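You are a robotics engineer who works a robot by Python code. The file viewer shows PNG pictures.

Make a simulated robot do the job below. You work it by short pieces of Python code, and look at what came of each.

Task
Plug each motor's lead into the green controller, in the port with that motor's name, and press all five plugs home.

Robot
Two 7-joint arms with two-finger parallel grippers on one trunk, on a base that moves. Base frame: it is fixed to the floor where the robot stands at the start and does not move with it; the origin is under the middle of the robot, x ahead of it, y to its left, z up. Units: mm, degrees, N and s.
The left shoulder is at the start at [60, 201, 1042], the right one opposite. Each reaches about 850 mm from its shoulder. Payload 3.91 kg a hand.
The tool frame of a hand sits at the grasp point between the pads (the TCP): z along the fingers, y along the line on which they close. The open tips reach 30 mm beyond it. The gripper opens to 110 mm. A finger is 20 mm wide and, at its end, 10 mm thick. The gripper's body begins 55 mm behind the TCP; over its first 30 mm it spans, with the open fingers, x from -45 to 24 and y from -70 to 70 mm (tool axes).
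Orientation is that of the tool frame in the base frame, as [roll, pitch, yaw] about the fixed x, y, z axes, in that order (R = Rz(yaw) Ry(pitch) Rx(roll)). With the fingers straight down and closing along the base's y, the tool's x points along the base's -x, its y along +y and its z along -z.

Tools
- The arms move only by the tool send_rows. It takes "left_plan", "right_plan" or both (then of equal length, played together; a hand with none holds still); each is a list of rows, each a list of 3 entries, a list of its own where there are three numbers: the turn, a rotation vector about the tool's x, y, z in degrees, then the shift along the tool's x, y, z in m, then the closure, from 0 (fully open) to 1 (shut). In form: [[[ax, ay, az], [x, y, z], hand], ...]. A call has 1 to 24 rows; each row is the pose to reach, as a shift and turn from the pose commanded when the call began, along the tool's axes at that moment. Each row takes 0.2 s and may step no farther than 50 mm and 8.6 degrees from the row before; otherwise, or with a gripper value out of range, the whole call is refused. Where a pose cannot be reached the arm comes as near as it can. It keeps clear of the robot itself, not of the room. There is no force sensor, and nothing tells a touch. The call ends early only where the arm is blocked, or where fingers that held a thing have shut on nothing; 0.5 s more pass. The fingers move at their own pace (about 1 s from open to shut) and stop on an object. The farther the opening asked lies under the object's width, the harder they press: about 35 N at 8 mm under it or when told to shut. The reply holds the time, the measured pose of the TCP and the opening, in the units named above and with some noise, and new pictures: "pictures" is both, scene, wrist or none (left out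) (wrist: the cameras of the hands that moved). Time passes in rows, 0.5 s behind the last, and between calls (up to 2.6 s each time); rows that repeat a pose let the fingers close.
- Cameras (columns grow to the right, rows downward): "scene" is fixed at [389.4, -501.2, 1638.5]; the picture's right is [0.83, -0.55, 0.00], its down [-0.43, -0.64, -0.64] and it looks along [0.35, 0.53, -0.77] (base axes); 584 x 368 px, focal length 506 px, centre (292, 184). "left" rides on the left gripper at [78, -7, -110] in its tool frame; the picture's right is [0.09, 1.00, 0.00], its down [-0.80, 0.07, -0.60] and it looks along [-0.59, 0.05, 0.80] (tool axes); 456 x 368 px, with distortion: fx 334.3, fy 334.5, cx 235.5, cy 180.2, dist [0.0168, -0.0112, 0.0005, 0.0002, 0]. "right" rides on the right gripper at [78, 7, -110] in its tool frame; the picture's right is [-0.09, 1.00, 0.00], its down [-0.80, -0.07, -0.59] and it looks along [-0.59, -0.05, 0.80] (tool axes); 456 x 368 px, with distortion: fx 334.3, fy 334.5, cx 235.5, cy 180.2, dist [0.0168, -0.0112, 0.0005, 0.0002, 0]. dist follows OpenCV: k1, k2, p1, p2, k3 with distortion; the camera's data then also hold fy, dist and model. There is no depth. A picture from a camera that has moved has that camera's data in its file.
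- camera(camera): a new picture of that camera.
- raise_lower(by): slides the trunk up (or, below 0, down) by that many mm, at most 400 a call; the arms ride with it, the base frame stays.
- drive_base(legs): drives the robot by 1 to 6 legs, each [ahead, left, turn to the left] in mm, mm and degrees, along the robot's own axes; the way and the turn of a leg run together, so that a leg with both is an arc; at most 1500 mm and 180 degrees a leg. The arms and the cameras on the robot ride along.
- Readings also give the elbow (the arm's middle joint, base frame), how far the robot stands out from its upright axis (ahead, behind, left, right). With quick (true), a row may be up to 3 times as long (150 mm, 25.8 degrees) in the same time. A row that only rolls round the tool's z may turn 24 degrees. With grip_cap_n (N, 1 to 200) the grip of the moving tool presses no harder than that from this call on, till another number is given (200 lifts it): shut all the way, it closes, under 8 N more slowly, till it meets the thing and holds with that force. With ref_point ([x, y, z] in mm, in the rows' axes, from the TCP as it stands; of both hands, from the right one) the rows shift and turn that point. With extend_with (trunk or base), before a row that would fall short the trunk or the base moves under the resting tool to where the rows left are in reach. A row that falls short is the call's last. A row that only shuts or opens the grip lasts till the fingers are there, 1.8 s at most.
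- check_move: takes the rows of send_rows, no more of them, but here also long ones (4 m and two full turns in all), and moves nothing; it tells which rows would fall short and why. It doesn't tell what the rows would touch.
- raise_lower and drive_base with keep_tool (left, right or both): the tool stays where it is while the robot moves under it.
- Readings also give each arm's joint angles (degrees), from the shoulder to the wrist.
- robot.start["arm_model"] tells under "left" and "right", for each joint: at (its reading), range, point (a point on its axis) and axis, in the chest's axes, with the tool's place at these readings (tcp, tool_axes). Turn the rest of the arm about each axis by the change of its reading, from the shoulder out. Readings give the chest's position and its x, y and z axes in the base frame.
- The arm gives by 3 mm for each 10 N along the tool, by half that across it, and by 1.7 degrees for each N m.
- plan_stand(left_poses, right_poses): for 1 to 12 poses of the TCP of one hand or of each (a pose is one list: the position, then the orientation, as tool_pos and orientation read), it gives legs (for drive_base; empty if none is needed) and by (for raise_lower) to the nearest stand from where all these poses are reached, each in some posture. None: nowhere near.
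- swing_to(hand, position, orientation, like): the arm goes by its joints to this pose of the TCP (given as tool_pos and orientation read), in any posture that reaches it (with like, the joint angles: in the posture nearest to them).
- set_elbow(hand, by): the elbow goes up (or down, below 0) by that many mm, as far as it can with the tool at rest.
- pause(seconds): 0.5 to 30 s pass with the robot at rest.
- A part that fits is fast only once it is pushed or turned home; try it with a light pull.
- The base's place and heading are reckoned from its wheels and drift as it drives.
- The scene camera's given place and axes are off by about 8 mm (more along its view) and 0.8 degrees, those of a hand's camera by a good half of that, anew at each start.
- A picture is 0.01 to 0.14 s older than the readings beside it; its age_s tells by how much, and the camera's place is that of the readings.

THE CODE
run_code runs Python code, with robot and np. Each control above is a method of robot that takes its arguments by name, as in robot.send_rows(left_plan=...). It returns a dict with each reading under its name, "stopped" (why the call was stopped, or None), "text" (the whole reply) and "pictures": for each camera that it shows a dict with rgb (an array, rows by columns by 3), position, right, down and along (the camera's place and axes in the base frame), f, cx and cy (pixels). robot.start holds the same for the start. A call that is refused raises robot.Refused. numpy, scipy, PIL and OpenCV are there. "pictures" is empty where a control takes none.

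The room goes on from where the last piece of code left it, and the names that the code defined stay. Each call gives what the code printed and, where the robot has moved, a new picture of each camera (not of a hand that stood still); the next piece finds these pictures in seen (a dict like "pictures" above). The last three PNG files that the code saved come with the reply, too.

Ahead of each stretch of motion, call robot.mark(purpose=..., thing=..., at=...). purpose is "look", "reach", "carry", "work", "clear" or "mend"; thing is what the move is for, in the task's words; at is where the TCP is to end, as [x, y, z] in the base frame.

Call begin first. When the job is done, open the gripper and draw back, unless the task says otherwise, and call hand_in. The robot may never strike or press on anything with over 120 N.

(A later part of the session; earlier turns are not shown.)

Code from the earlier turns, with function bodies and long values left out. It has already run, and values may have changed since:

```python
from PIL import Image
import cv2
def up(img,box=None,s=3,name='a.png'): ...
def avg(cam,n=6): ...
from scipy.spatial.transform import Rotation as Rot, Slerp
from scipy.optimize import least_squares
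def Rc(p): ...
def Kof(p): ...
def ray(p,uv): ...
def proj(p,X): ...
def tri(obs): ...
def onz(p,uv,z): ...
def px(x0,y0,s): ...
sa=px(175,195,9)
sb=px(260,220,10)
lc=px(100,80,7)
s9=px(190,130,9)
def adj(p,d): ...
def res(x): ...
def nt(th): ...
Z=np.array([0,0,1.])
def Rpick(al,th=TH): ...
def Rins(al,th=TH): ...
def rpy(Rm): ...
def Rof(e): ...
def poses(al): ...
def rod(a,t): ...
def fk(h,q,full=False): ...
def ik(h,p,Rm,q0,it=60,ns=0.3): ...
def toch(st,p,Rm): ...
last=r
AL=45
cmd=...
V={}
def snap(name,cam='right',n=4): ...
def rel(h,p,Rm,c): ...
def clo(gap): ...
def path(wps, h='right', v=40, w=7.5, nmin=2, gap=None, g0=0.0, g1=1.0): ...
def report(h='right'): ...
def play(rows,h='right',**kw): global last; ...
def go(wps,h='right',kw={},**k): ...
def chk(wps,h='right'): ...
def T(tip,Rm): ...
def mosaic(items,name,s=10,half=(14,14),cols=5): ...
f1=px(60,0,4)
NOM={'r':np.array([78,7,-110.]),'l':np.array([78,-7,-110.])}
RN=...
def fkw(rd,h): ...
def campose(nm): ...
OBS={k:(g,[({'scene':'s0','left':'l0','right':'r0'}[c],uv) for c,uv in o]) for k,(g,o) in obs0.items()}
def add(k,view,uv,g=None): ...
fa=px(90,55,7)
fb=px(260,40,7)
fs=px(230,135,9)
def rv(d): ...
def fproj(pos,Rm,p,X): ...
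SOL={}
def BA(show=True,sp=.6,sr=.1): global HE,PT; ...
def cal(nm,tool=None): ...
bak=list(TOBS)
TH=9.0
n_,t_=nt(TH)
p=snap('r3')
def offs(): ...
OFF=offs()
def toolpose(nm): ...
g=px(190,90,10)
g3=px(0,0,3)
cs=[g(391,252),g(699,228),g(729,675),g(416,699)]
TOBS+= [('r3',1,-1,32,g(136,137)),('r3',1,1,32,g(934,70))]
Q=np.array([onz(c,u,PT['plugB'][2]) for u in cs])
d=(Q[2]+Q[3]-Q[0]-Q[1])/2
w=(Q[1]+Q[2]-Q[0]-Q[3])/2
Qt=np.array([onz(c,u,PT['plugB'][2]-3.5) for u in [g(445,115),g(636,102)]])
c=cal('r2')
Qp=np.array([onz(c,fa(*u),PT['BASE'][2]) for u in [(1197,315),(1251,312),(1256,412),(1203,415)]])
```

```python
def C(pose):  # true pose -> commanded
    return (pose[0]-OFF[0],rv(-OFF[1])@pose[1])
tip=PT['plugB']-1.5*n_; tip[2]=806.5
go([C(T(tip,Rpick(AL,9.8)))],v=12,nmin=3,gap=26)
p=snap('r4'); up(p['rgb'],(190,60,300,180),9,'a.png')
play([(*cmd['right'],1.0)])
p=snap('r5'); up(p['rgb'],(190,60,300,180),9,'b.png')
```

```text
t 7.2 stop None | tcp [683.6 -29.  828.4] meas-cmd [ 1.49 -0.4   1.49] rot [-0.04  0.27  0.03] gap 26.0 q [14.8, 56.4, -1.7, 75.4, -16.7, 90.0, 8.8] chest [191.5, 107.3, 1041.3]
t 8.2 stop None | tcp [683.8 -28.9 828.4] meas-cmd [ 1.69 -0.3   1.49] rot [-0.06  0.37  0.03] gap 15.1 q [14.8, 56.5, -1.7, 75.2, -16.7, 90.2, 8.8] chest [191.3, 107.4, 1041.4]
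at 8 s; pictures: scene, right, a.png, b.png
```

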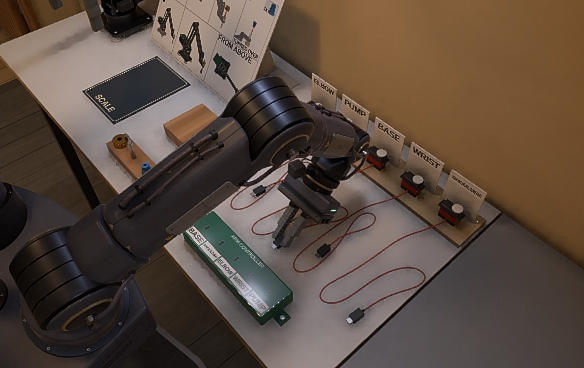

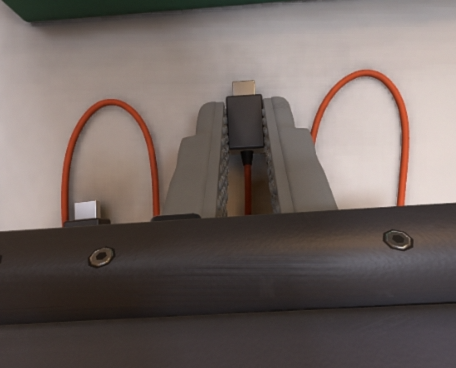

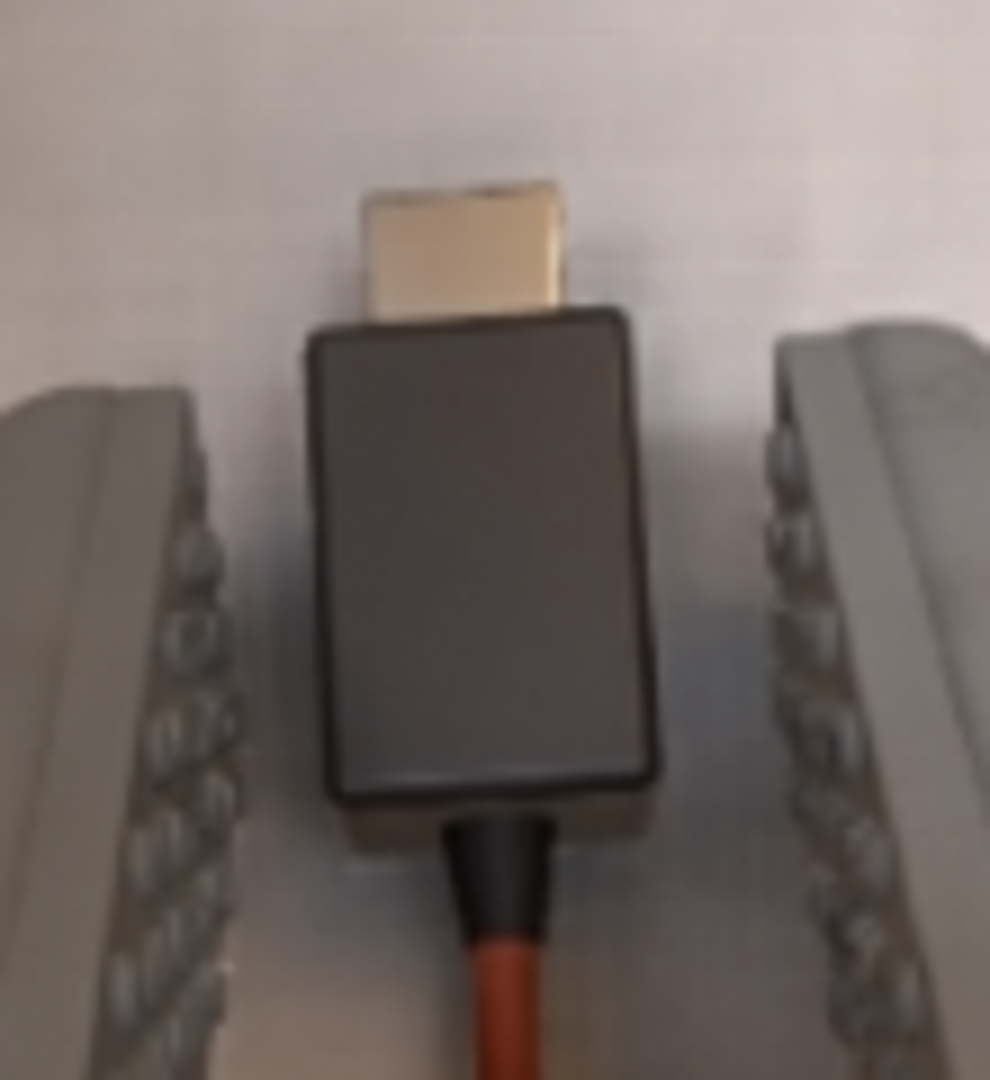

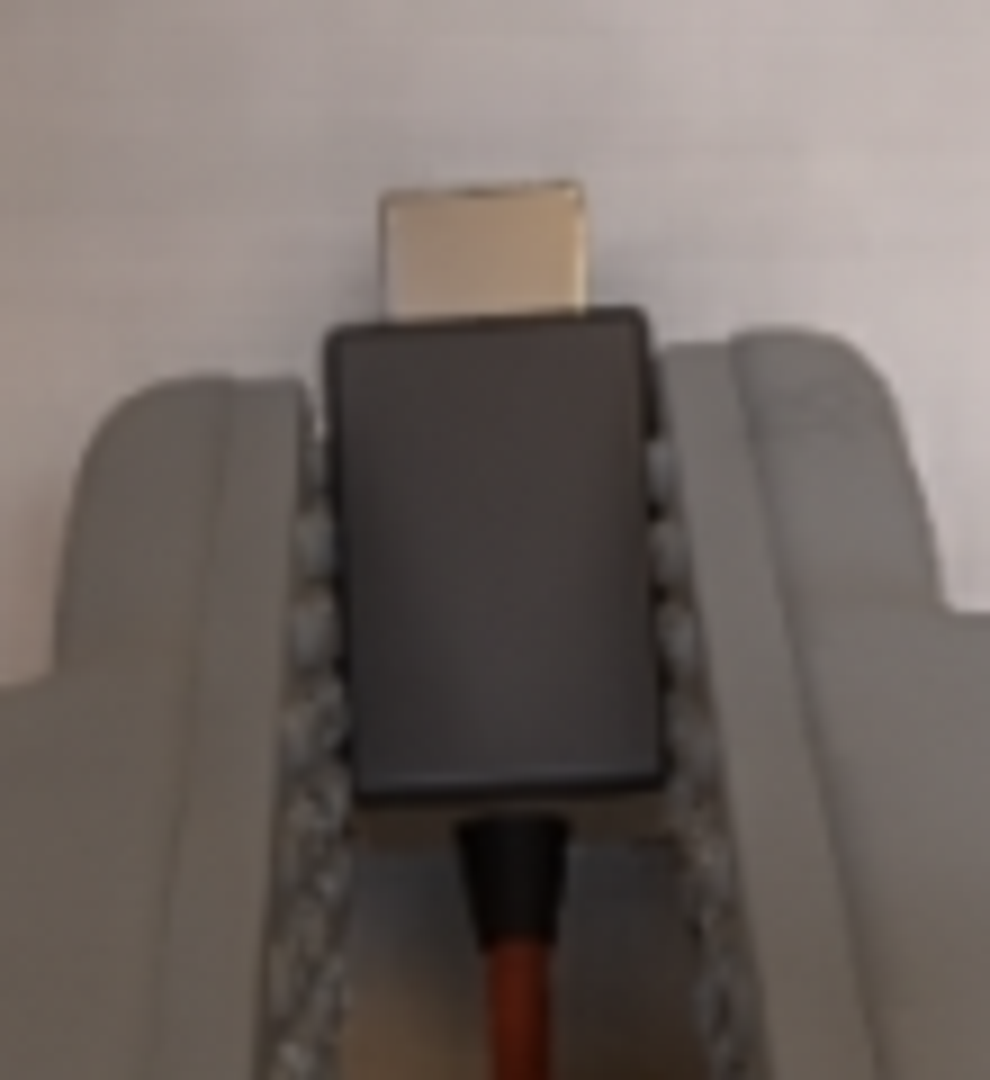

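```python
h9=px(190,60,9)
cs4=[h9(304,329),h9(630,303),h9(665,783),h9(329,808)]
add('plugB','r4',np.mean(cs4,0)); add('plugBrel','r4',h9(507,940))
for i in range(4): add('Bc%d'%i,'r3',cs[i],'pl'); add('Bc%d'%i,'r4',cs4[i])
add('cornerFRb','r4',(31.5,26.3))
BA()
c=cal('r5',cal('r4')['T']); p,Rm=c['T']; zp=PT['plugB'][2]
tipw=np.mean([onz(c,u,zp-3.3) for u in [h9(379,192),h9(583,178)]],0); tipw[2]=zp-5.5
TIP=Rm.T@(tipw-p); print('tip in tool',TIP, 'axis',Rm.T@-nt(9.8)[0])
def I(port,h,Rm=None,tip=None,d=(0,0)):
    Rm=Rins(AL,TH) if Rm is None else Rm; tip=TIP if tip is None else tip
    return (PT[port]+h*Z+d[0]*n_+d[1]*t_-Rm@tip,Rm)
robot.mark(purpose='carry',thing='BASE motor plug',at=[float(v) for v in I('BASE',0)[0]])
p0,R0=cmd['right']; tg=C(I('BASE',32))
Rmid=Slerp([0,1],Rot.from_matrix([R0,tg[1]]))
go([(p0+35*Z-5*n_,R0),(0.6*p0+0.4*tg[0]+50*Z,Rmid(.4).as_matrix()),tg])
p=snap('r6'); snap('s6','scene'); up(p['rgb'],(190,60,300,180),9,'a.png'); up(p['rgb'],(100,0,400,200),4,'b.png')
```

```text
cost 33.29693934367637 dof 135
r [-3.6   5.27 13.51 -0.1  -0.14 -0.16] +- [0.4  0.47 0.85 0.18 0.13 0.14]
l [-1.88 -2.09  9.33 -0.02  0.11  0.18] +- [0.64 0.7  0.85 0.24 0.2  0.15]
s [-4.05 -1.11  0.4  -0.29 -0.39 -0.82] +- [4.32 4.28 3.61 0.26 0.26 0.21]
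drift [0.36 1.64 0.12] +- [1.49 2.02 0.19]
fw [9.38 0.7 ] +- [0.16 0.24]
vl0 [ 0.09  0.08 -0.1   0.02 -0.   -0.  ] +- [0.58 0.59 0.58 0.1  0.1  0.1 ]
vr0 [-0.08 -0.05  0.02 -0.    0.01  0.02] +- [0.58 0.59 0.58 0.1  0.1  0.1 ]
vr1 [ 0.12  0.14  0.01  0.02 -0.02  0.  ] +- [0.56 0.54 0.58 0.09 0.09 0.09]
vr2 [-0.16 -0.23 -0.01 -0.01  0.02 -0.  ] +- [0.48 0.47 0.51 0.09 0.1  0.09]
vr3 [ 0.06 -0.13 -0.55  0.08 -0.04  0.03] +- [0.4  0.38 0.5  0.1  0.1  0.09]
vr4 [-0.01  0.17  0.63 -0.1   0.04 -0.03] +- [0.42 0.39 0.49 0.1  0.1  0.09]
ztop [831.55] +- [1.07]
zscr [802.35] +- [2.25]
zpl [808.45] +- [1.52]
ztb [797.96] +- [1.63]
zblk [828.02] +- [2.42]
ztable [796.66] +- [1.27]
zax [803.76] +- [1.83]
  big ('labP0', 's0') [-2.29  0.76]
  big ('labP1', 's0') [ 0.48 -2.23]
PUMP [ 580.2  -126.95  831.55] [0.78 0.69]
WRIST [573.01 -81.44 831.55] [0.73 0.6 ]
ELBOW [565.87 -35.84 831.55] [0.7  0.58]
SHOULDER [558.71   9.86 831.55] [0.71 0.6 ]
BASE [551.44  55.35 831.55] [0.73 0.63]
plugB [662.41 -33.55 808.45] [0.63 0.47]
plugW [722.35 -94.1  808.45] [1.11 1.03]
plugS [ 694.43 -235.44  808.45] [1.46 1.31]
plugE [652.67 194.53 808.45] [1.05 1.  ]
plugP [692.67 100.86 808.45] [1.03 0.88]
plugBrel [680.1  -30.58 803.76] [0.59 0.47]
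plugPrel [711.74 101.42 803.76] [1.12 1.08]
plugErel [672.03 196.63 803.76] [1.14 1.31]
plugWrel [741.21 -90.42 803.76] [1.11 1.05]
tip in tool [10.68  0.41 47.12] axis [0.71 0.   0.71]
t 12.5 stop None | tcp [556.5  29.9 905.1] meas-cmd [ 0.25 -1.36  1.48] rot [-0.03  0.21 -0.23] gap 15.1 q [67.5, 22.1, 43.3, 131.8, 17.8, 36.3, -120.8] chest [192.2, 106.9, 1041.7]
at 12 s; pictures: scene, right, a.png, b.png
```

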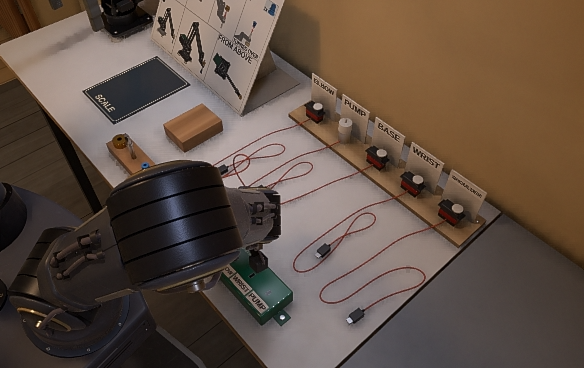

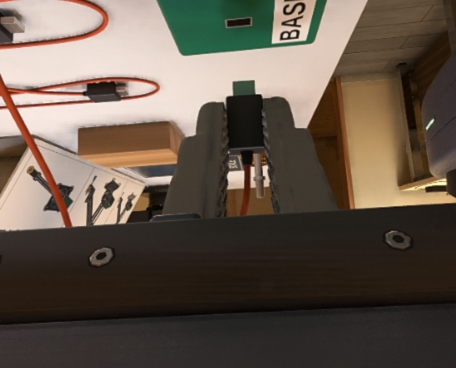

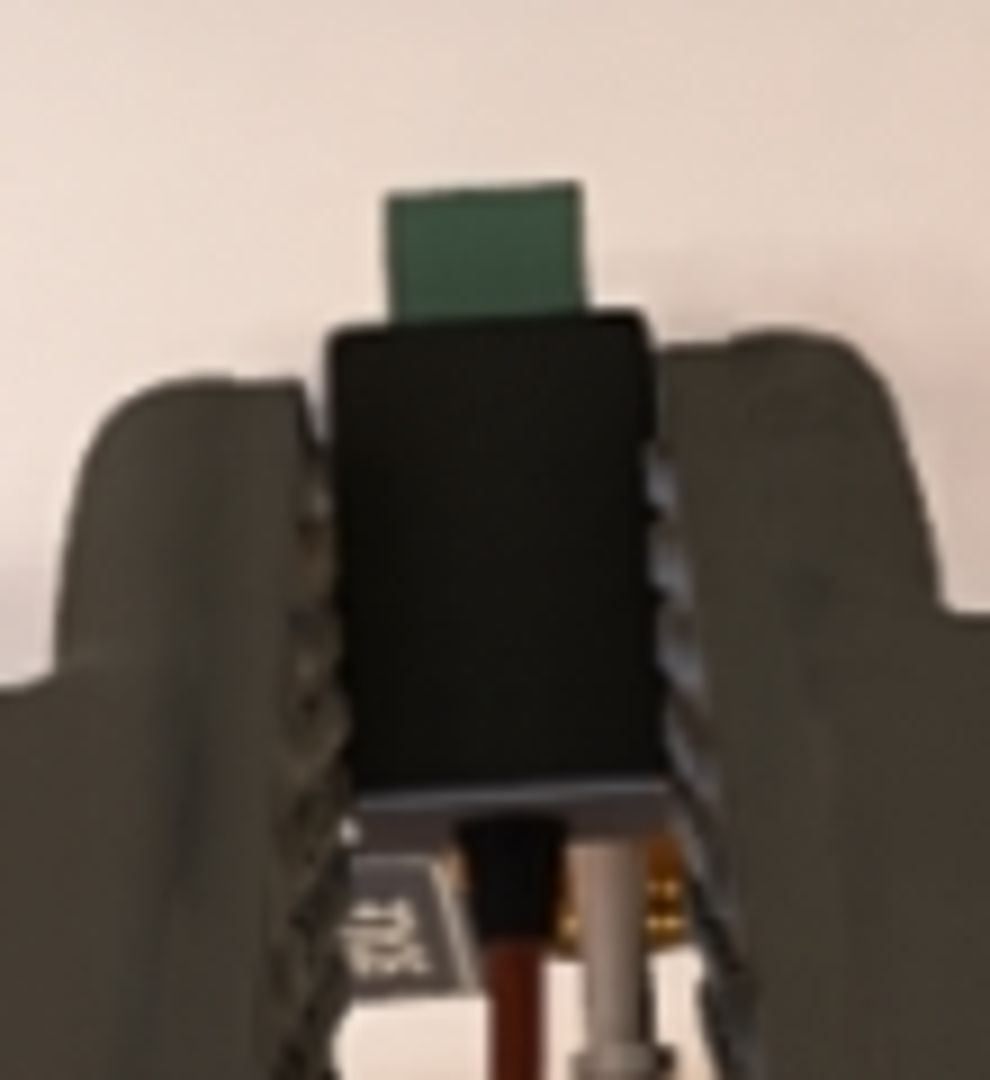

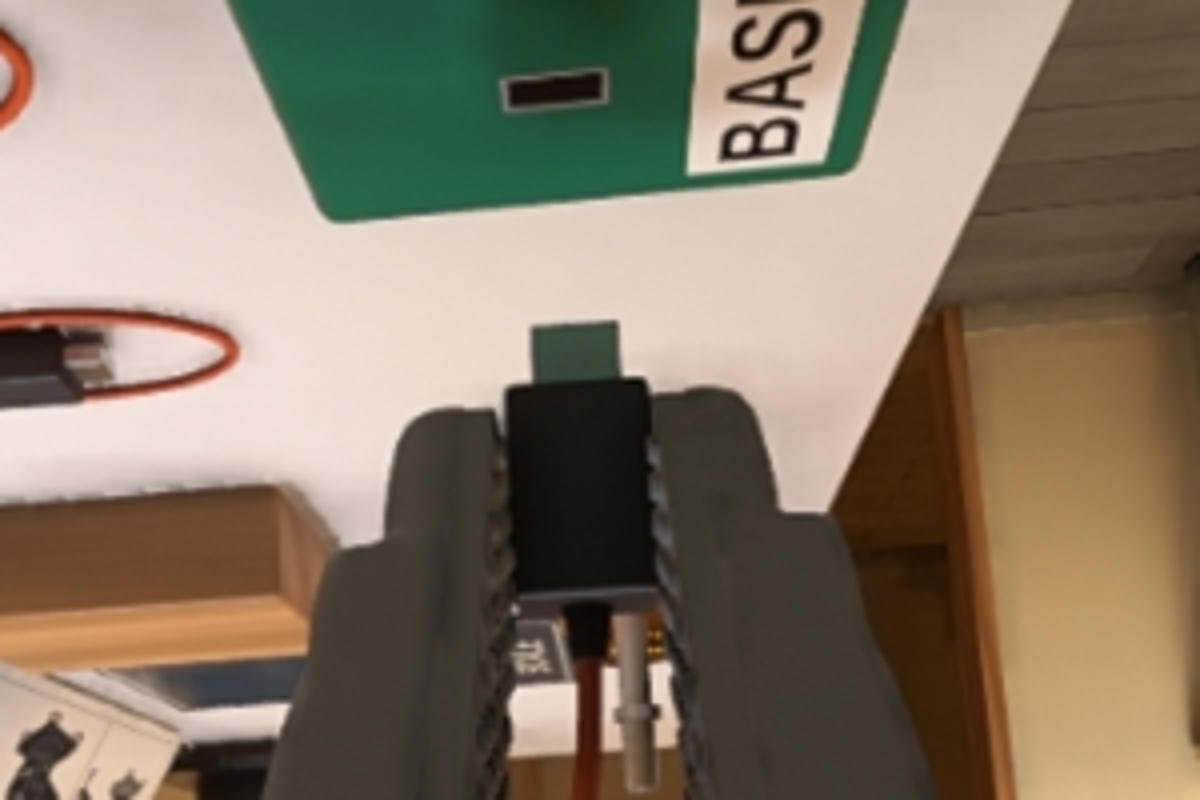

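```python
p=V['r6']
def br(p,gm=.7): return (255*(p['rgbf']/255)**gm).astype(np.uint8)
up(p['rgb'],(210,0,330,60),11,'a.png'); up(br(p),(0,0,170,120),8,'b.png'); up(br(p),(65,110,200,190),9,'c.png')
c=cal('r6'); print(proj(c,[PT[k] for k in ['BASE','labB0','labB1','plugE','blk2','blk3']]))
```

```text
[[240.42  18.4 ]
 [307.63  37.89]
 [273.43  40.88]
 [105.06  95.28]
 [169.03 144.4 ]
 [ 77.67 151.63]]
at 12 s; pictures: a.png, b.png, c.png
```

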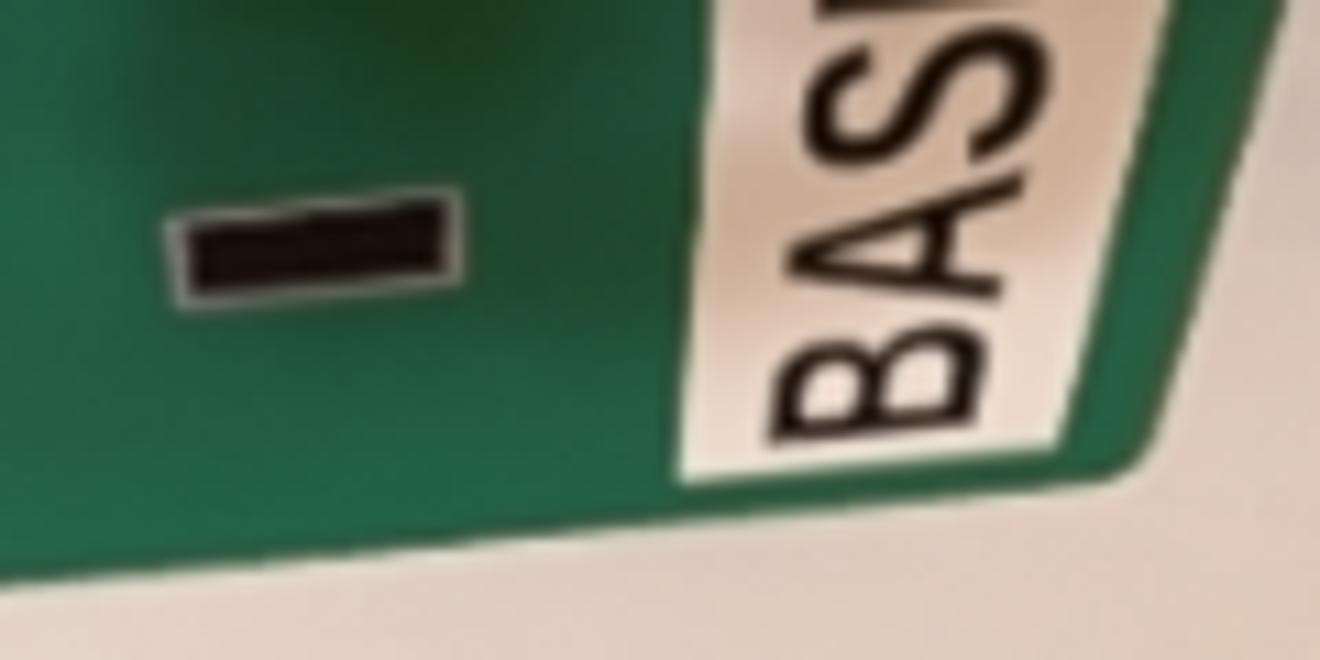

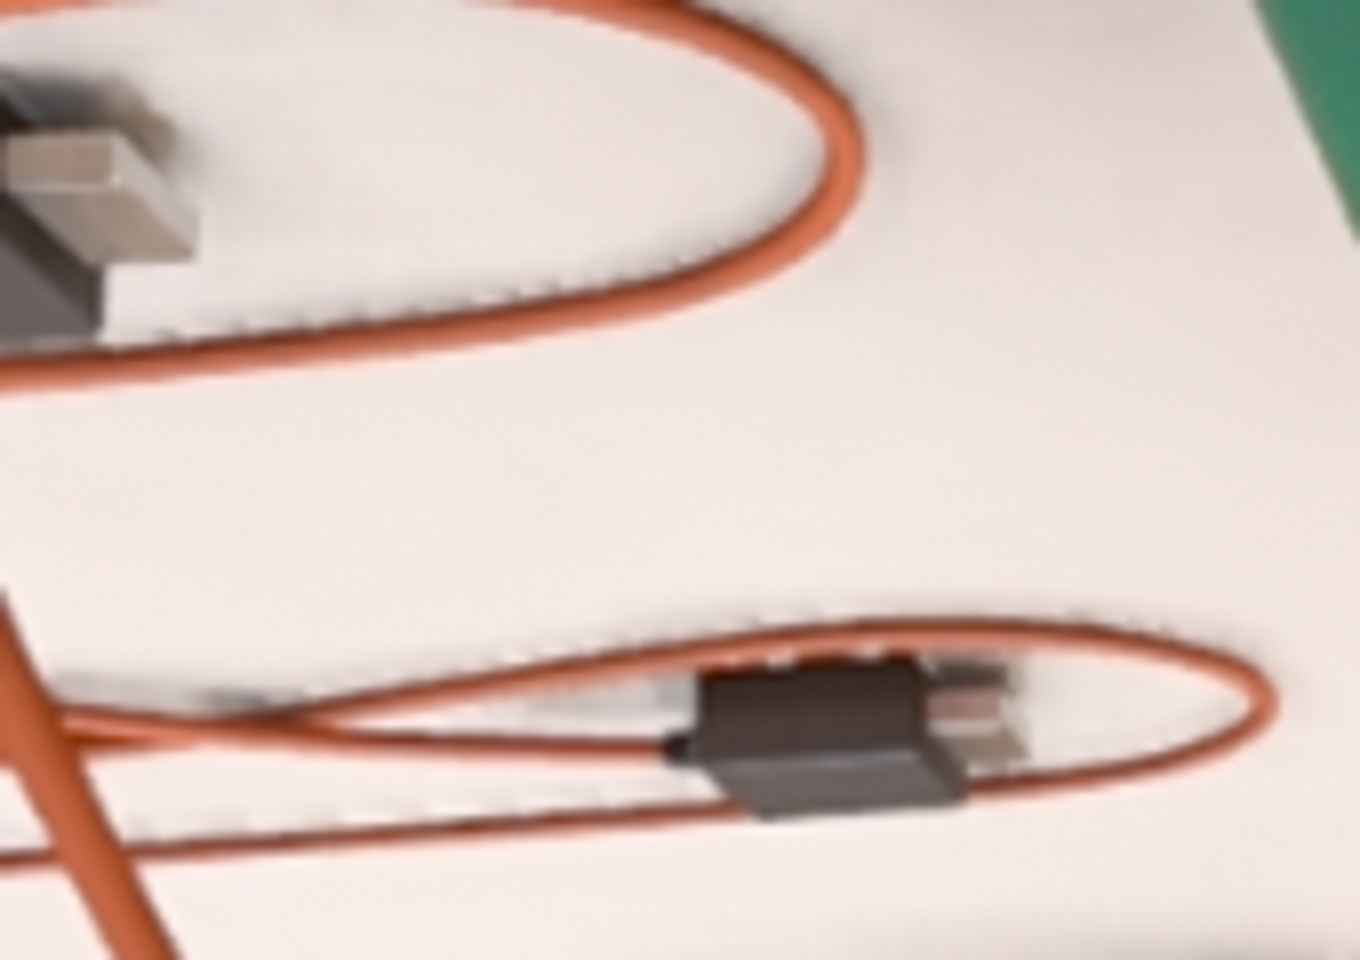

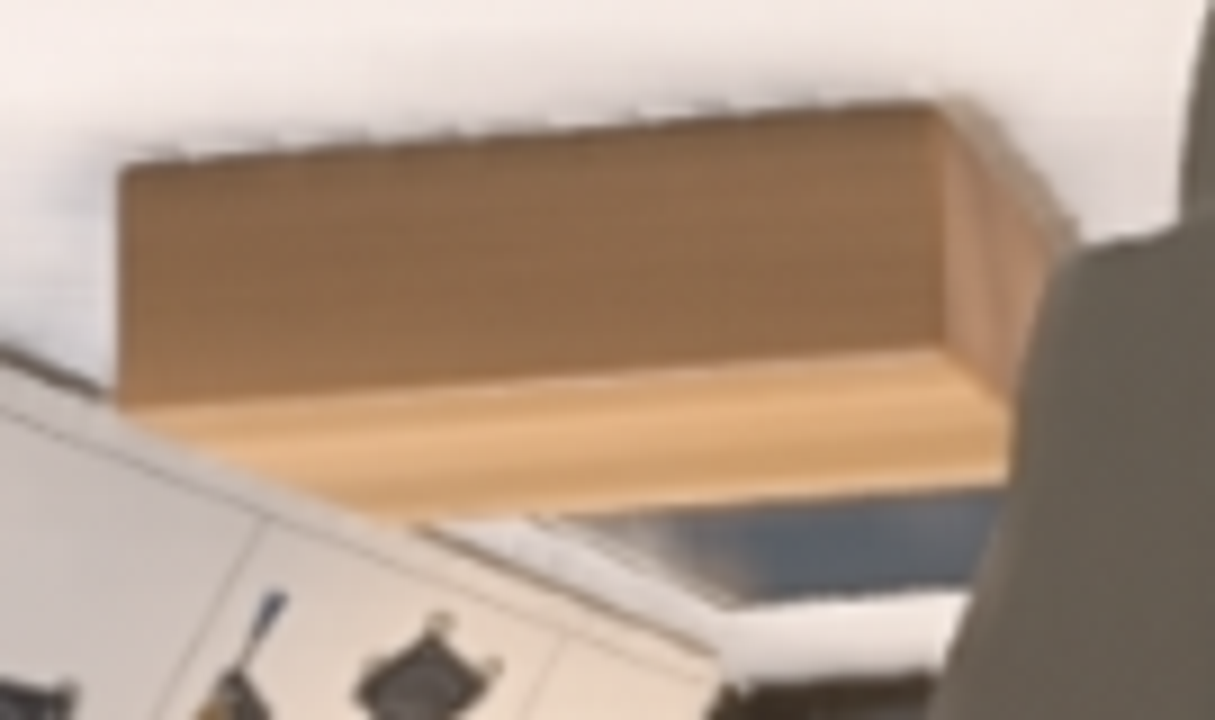

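```python
a11=px(210,0,11); b8=px(0,0,8); c9=px(65,110,9)
for k in ['labP0','labP1','labB0','labB1']: OBS[k]=('lab',OBS[k][1])
for k in ['cornerFR','cornerFL']: OBS[k]=('cor',OBS[k][1])
pc=[a11(171,221),a11(455,192),a11(455,278),a11(184,303)]
add('BASE','r6',np.mean(pc,0)); add('labB0','r6',a11(1056,446)); add('labB1','r6',a11(677,485))
add('plugE','r6',np.mean([b8(698,765),b8(924,747),b8(970,803),b8(760,822)],0)); add('plugErel','r6',b8(664,748))
add('blk2','r6',c9(945,348)); add('blk3','r6',c9(116,411))
OFF=offs();print(OFF)
BA()
c=cal('r6')
# thickness of plug body and tip
X=onz(c,b8(810,756),PT['plugE'][2]); print([ (h,((proj(c,X-h*Z)[0])*8).round()) for h in (9,10,11,12)])
X=onz(c,b8(116,182),PT['plugE'][2]-3.3); print([ (h,((proj(c,X-h*Z)[0])*8).round()) for h in (4,4.5,5)])
Q=np.array([onz(c,u,PT['BASE'][2]) for u in pc]); print((Q-PT['BASE'])@np.array([n_,t_]).T)
c5=cal('r5',cal('r4')['T']); p,Rm=c5['T']; zp=PT['plugB'][2]
Q=np.array([onz(c5,u,zp) for u in cs4]); print(np.linalg.norm(Q[2]+Q[3]-Q[0]-Q[1])/2,np.linalg.norm(Q[1]+Q[2]-Q[0]-Q[3])/2)
tipw=np.mean([onz(c5,u,zp-3.3) for u in [h9(384,193),h9(582,179)]],0); tipw[2]=zp-5.5
TIP=Rm.T@(tipw-p); print(TIP)
p,Rm=c['T']; print('tip-port n,t,z',(p+Rm@TIP-PT['BASE'])@np.array([n_,t_,Z]).T)
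```

```text
Traceback (most recent call last):
  File "code18", line 4, in <module>
    for k in ['cornerFR','cornerFL']: OBS[k]=('cor',OBS[k][1])
                                                    ~~~^^^
KeyError: 'cornerFR'
at 12 s; pictures: none, as the robot has not moved
```

```python
pc=[a11(171,221),a11(455,192),a11(455,278),a11(184,303)]
add('BASE','r6',np.mean(pc,0)); add('labB0','r6',a11(1056,446)); add('labB1','r6',a11(677,485))
add('plugE','r6',np.mean([b8(698,765),b8(924,747),b8(970,803),b8(760,822)],0)); add('plugErel','r6',b8(664,748))
add('blk2','r6',c9(945,348)); add('blk3','r6',c9(116,411))
OFF=offs();print(OFF)
BA()
c=cal('r6')
X=onz(c,b8(810,756),PT['plugE'][2]); print([ (h,((proj(c,X-h*Z)[0])*8).round()) for h in (9,10,11,12)])
X=onz(c,b8(116,182),PT['plugE'][2]-3.3); print([ (h,((proj(c,X-h*Z)[0])*8).round()) for h in (4,4.5,5)])
Q=np.array([onz(c,u,PT['BASE'][2]) for u in pc]); print((Q-PT['BASE'])@np.array([n_,t_]).T)
c5=cal('r5',cal('r4')['T']); p,Rm=c5['T']; zp=PT['plugB'][2]
Q=np.array([onz(c5,u,zp) for u in cs4]); print(np.linalg.norm(Q[2]+Q[3]-Q[0]-Q[1])/2,np.linalg.norm(Q[1]+Q[2]-Q[0]-Q[3])/2)
tipw=np.mean([onz(c5,u,zp-3.3) for u in [h9(384,193),h9(582,179)]],0); tipw[2]=zp-5.5
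TIP=Rm.T@(tipw-p); print(TIP)
p,Rm=c['T']; print('tip-port n,t,z',(p+Rm@TIP-PT['BASE'])@np.array([n_,t_,Z]).T)
```

```text
(array([ 0.48, -1.14,  1.04]), array([-0.02,  0.19, -0.06]))
cost 36.26708746728496 dof 148
r [-3.71  5.14 12.92 -0.17 -0.11 -0.11] +- [0.37 0.43 0.67 0.16 0.13 0.12]
l [-1.71 -2.32  8.96 -0.13  0.04  0.2 ] +- [0.63 0.67 0.79 0.23 0.19 0.15]
s [-1.96  1.    2.35 -0.1  -0.5  -0.81] +- [3.94 3.87 3.36 0.23 0.23 0.2 ]
drift [1.49 2.48 0.07] +- [1.29 1.93 0.18]
fw [9.43 0.83] +- [0.15 0.21]
vl0 [ 0.1   0.04 -0.11  0.02 -0.01 -0.01] +- [0.58 0.59 0.58 0.1  0.1  0.1 ]
vr0 [-0.08 -0.    0.03  0.01  0.    0.02] +- [0.58 0.59 0.58 0.1  0.09 0.1 ]
vr1 [ 0.32  0.13  0.1   0.02 -0.05  0.01] +- [0.54 0.52 0.57 0.09 0.09 0.09]
vr2 [-0.04 -0.1   0.12 -0.    0.01 -0.01] +- [0.43 0.45 0.47 0.09 0.09 0.09]
vr3 [-0.03 -0.11 -0.51  0.08 -0.03  0.03] +- [0.39 0.38 0.5  0.1  0.1  0.09]
vr4 [-0.14  0.2   0.75 -0.1   0.04 -0.03] +- [0.4  0.39 0.48 0.1  0.1  0.09]
vr6 [-0.12 -0.16 -0.36 -0.04  0.02 -0.01] +- [0.46 0.55 0.5  0.1  0.1  0.09]
ztop [833.05] +- [0.67]
zscr [803.78] +- [2.]
zpl [810.43] +- [1.]
ztb [799.69] +- [1.34]
zblk [832.61] +- [1.21]
zlab [832.66] +- [0.64]
ztable [798.07] +- [0.97]
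zax [805.05] +- [1.19]
  big ('labP0', 's0') [-2.51  0.89]
  big ('labP1', 's0') [ 0.34 -2.07]
PUMP [ 581.06 -126.36  833.05] [0.65 0.6 ]
WRIST [573.89 -80.98 833.05] [0.57 0.52]
ELBOW [566.8  -35.48 833.05] [0.53 0.51]
SHOULDER [559.72  10.09 833.05] [0.53 0.55]
BASE [552.48  55.51 833.05] [0.48 0.59]
plugB [663.21 -33.32 810.43] [0.54 0.45]
plugW [722.41 -93.46 810.43] [1.03 0.98]
plugS [ 694.64 -234.75  810.43] [1.35 1.22]
plugE [653.15 194.39 810.43] [0.77 0.98]
plugP [692.96 100.92 810.43] [0.92 0.87]
plugBrel [680.63 -30.4  805.05] [0.52 0.45]
plugPrel [712.13 101.72 805.05] [1.03 1.05]
plugErel [672.19 196.82 805.05] [0.85 1.26]
plugWrel [741.47 -89.88 805.05] [1.06 1.01]
[(9, array([810., 675.])), (10, array([810., 666.])), (11, array([810., 657.])), (12, array([809., 648.]))]
[(4, array([118., 130.])), (4.5, array([118., 123.])), (5, array([118., 117.]))]
[[ 6.01 -2.84]
 [-6.03 -2.9 ]
 [-5.92  3.09]
 [ 5.99  2.98]]
23.735125723808043 15.793701872725642
[11.34  0.56 45.36]
tip-port n,t,z [-0.47 -2.23 31.17]
at 12 s; pictures: none, as the robot has not moved
```

```python
def shift(dn=0,dt=0,dz=0,**k):
    p0,R0=cmd['right']; go([(p0+dn*n_+dt*t_+dz*Z,R0)],**k)
shift(.5,1.8,-26,v=12,nmin=3)
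p=snap('r7'); up(p['rgb'],(205,40,295,115),14,'a.png')
print(proj(cal('r7'),PT['BASE']))
```

```text
t 13.5 stop None | tcp [555.4  32.6 881. ] meas-cmd [-1.07 -0.51  3.38] rot [-0.04  0.28 -0.26] gap 15.1 q [65.5, 27.8, 40.3, 131.9, 14.9, 31.2, -120.9] chest [192.3, 106.8, 1041.6]
[[242.04  69.67]]
at 14 s; pictures: scene, right, a.png
```

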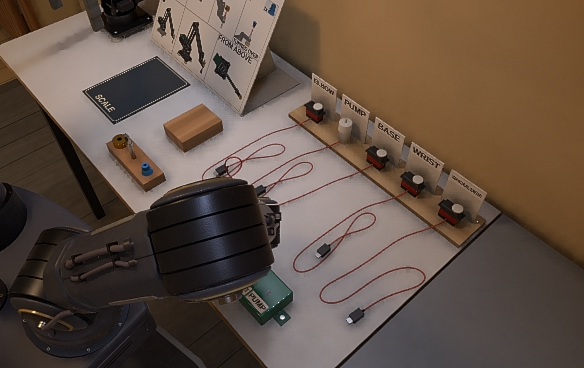

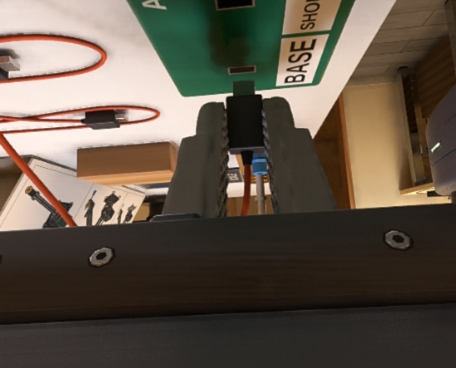

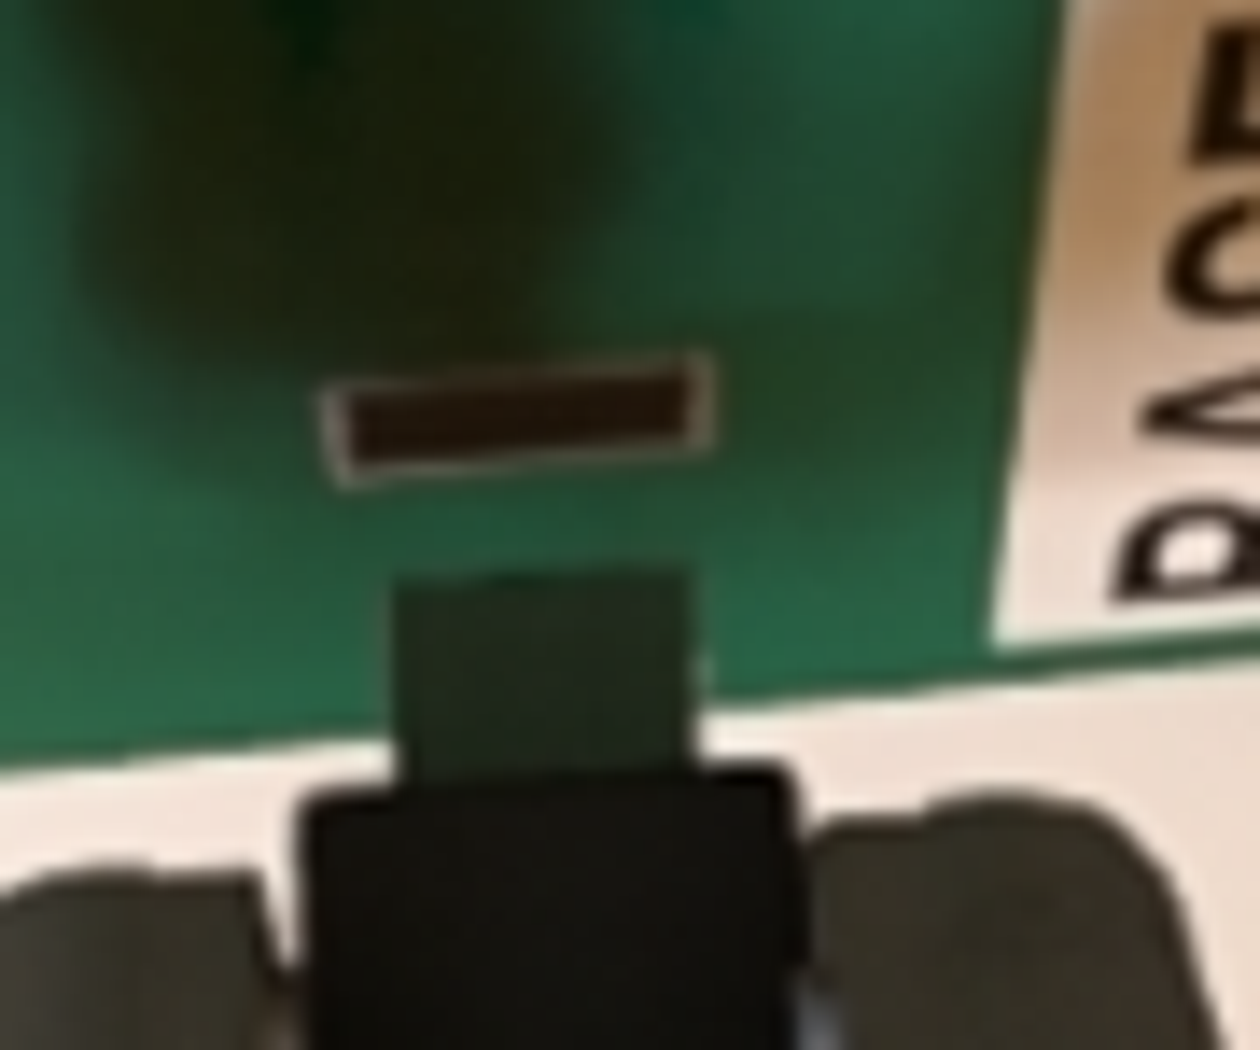

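```python
from scipy.ndimage import map_coordinates, gaussian_filter, gaussian_filter1d
NAMES=['PUMP','WRIST','ELBOW','SHOULDER','BASE']; PI={k:i-2 for i,k in enumerate(NAMES)}
d=PT['BASE']-PT['PUMP']; THC=np.degrees(np.arctan2(-d[0],d[1])); print(THC,np.linalg.norm(d)/4)
RC=np.stack([*nt(THC),Z],1); OC=np.mean([PT[k] for k in NAMES],0)
for k in ['labP0','labP1','labB0','labB1']: print(k,(PT[k]-OC)@RC)
def lum(p): return p['rgbf']@[.299,.587,.114]
def model(m):
    a,b,w,pa,pb=m[:5]; S=[]
    for i in range(-2,3):
        t0=46*i
        for t in np.linspace(-18,18,13):
            S.append(((a,t0+t,0),(0,1,0),(1,0,0),0)); S.append(((b,t0+t,0),(0,1,0),(-1,0,0),0))
        for n in np.linspace(-25.5,-12.5,8):
            S.append(((n,t0-w,0),(1,0,0),(0,1,0),0)); S.append(((n,t0+w,0),(1,0,0),(0,-1,0),0))
        for n in np.linspace(-4.5,4.5,8):
            S.append(((n,t0-pb,0),(1,0,0),(0,1,0),1)); S.append(((n,t0+pb,0),(1,0,0),(0,-1,0),1))
        for t in (-1.2,0,1.2):
            S.append(((-pa,t0+t,0),(0,1,0),(1,0,0),1)); S.append(((pa,t0+t,0),(0,1,0),(-1,0,0),1))
    return [np.array([s[j] for s in S],float) for j in range(4)]
MOD=np.array([-27.6,-10.4,21.6,6.,2.95,0,0])
def camC(T):  # camera pose in controller frame for tool pose T
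    p,Rm=T; return RC.T@(p+Rm@HEp-OC),RC.T@Rm@HER
HEp=NOM['r']+RN['r']@SOL['r'][:3]; HER=RN['r']@rv(SOL['r'][3:])
def findedges(p,pos,Rm,m,rng=2.,mask=None):
    X,D,N,K=model(m); ok=((X-pos)@Rm)[:,2]>20
    u=fproj(pos,Rm,p,X); d=fproj(pos,Rm,p,X+.1*D)-u; d/=np.linalg.norm(d,axis=1)[:,None]
    nn=np.stack([-d[:,1],d[:,0]],1); sg=np.sign(((fproj(pos,Rm,p,X+.1*N)-u)*nn).sum(1)); nn*=sg[:,None]
    Y=(X-pos)@Rm; ok&=(abs(Y[:,0]/Y[:,2])<.8)&(abs(Y[:,1]/Y[:,2])<.7)
    ok&=(u[:,0]>3)&(u[:,0]<452)&(u[:,1]>2.5)&(u[:,1]<200)
    if mask is not None: ok&=~mask(u,X,K)
    Lm=lum(p); s=np.arange(-rng-1,rng+1.01,.1); out=[]
    ii=np.where(ok)[0]
    pts=u[ii,None,None]+s[None,:,None,None]*nn[ii,None,None]+np.array([-1,0,1.])[None,None,:,None]*d[ii,None,None]
    prof=map_coordinates(Lm,[pts[...,1]-.5,pts[...,0]-.5],order=3,mode='nearest').mean(2)
    for i,pr in zip(ii,prof):
        gq=gaussian_filter1d(pr,3,order=1)*10 if K[i]==0 else -gaussian_filter1d(pr,4,order=2)*100
        j=10+np.argmax(gq[10:-10])
        if j in(10,len(s)-11) or gq[j]<(18 if K[i]==0 else 10): continue
        out.append((i,u[i]+s[j]*nn[i],nn[i]))
    return np.array([o[0] for o in out]),np.array([o[1] for o in out]),np.array([o[2] for o in out])
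def handmask(u,X,K):
    return ((u[:,1]>94)&(u[:,0]>192)&(u[:,0]<298))|((u[:,1]>78)&(u[:,0]>230)&(u[:,0]<258))|((u[:,1]>125)&(u[:,0]>160)&(u[:,0]<335))
def eres(p,pos,Rm,m,E):
    X,D,N,K=model(m) if m is not MOD else MODX
    return ((fproj(pos,Rm,p,X[E[0]])-E[1])*E[2]).sum(1)+np.where(K[E[0]]==0,m[5],m[6])
MODX=model(MOD)
def locate(nm,mask=handmask,init=None,sr=.12,draw=None,rngs=(4,2,1.5)):
    p=V[nm]; pos0,R0=camC(toolpose(nm)); x=np.zeros(6)
    if init is not None: x[:3]=init
    for rng in rngs:
        E=findedges(p,pos0+x[:3],rv(x[3:])@R0,MOD,rng,mask)
        s=least_squares(lambda x:np.r_[eres(p,pos0+x[:3],rv(x[3:])@R0,MOD,E)/.3,x[:3]/2.,np.tile(x[3:]/sr/3,9)],x,loss='cauchy'); x=s.x
    pos,Rm=pos0+x[:3],rv(x[3:])@R0; e=eres(p,pos,Rm,MOD,E)
    print(nm,'corr',x,'+-',np.sqrt(np.diag(np.linalg.inv(s.jac.T@s.jac))),'n',len(e),'mad %.2f'%np.median(abs(e)),'inl',(abs(e)<.5).sum())
    p['camC']=(pos,Rm); p['E']=E; Rt=Rm@HER.T; p['TC']=(pos-Rt@HEp,Rt)
    if draw:
        im=cv2.resize(p['rgb'][:160,140:360],None,fx=6,fy=6,interpolation=cv2.INTER_CUBIC)
        for q,ee in zip(E[1],e): cv2.circle(im,(int((q[0]-140)*6),int(q[1]*6)),2,(0,120,255) if abs(ee)<.5 else (255,0,0),-1)
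        Image.fromarray(im).save(draw)
    return p['TC']
m2=lambda u,X,K:((u[:,1]>101)&(u[:,0]>160)&(u[:,0]<201))|((u[:,1]>93)&(u[:,0]>288)&(u[:,0]<322))
locate('r2',m2); locate('r6',draw='a.png'); locate('r7',draw='b.png')
def joint(vs):
    global MOD,MODX
    P0_=[camC(toolpose(v)) for v in vs]
    def f(x):
        r=[]
        for j,v in enumerate(vs):
            y=x[7+6*j:13+6*j]; r+=[eres(V[v],P0_[j][0]+y[:3],rv(y[3:])@P0_[j][1],x[:7],V[v]['E'])/.3,y[:3]/1.5,np.tile(y[3:]/.45,9)]
        return np.concatenate(r)
    x0=np.concatenate([MOD]+[np.r_[V[v]['camC'][0]-P0_[j][0],Rot.from_matrix(V[v]['camC'][1]@P0_[j][1].T).as_rotvec(degrees=True)] for j,v in enumerate(vs)])
    s=least_squares(f,x0,loss='cauchy'); MOD=s.x[:7]; MODX=model(MOD); print(MOD,s.x[7:].reshape(-1,6))
joint(['r2','r6','r7'])
for v in ['r6','r7']:
    p,Rm=locate(v); print(p+Rm@TIP-[0,92,0], Rot.from_matrix(Rm@Rins(AL,0).T).as_rotvec(degrees=True))
```

```text
8.930282602388845 46.02570507053056
labP0 [ -34.2  -113.91   -0.39]
labP1 [ -16.35 -113.8    -0.39]
labB0 [-34.71 114.08  -0.39]
labB1 [-16.51 114.    -0.39]
r2 corr [ 0.17 -0.22  0.02  0.    0.08 -0.06] +- [0.48 0.33 0.23 0.07 0.12 0.04] n 179 mad 0.11 inl 170
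r6 corr [-0.08 -1.04 -0.12  0.06  0.09 -0.05] +- [0.38 0.65 0.53 0.12 0.13 0.12] n 30 mad 0.12 inl 30
r7 corr [ 0.35  0.5  -0.21 -0.05  0.53 -0.14] +- [0.38 0.32 0.42 0.1  0.22 0.09] n 53 mad 0.12 inl 46
[ -27.87 1365.65   21.86    6.13    3.23    0.29    0.27] [[ 0.29 -0.29 -0.03  0.02  0.11 -0.06]
 [-0.07 -1.5   0.09  0.08  0.12 -0.06]
 [ 0.57  0.64  0.18 -0.2   0.66 -0.12]]
r6 corr [-0.08 -1.54  0.22  0.06  0.08 -0.04] +- [0.38 0.68 0.57 0.12 0.12 0.12] n 30 mad 0.10 inl 29
[-0.39 -3.46 31.9 ] [ 0.04  0.22 -0.02]
r7 corr [ 0.58  0.79 -0.18 -0.1   0.63 -0.1 ] +- [0.37 0.3  0.41 0.1  0.19 0.09] n 52 mad 0.11 inl 51
[-0.32  0.96  5.81] [-0.13  0.8  -0.12]
at 14 s; pictures: a.png, b.png
```

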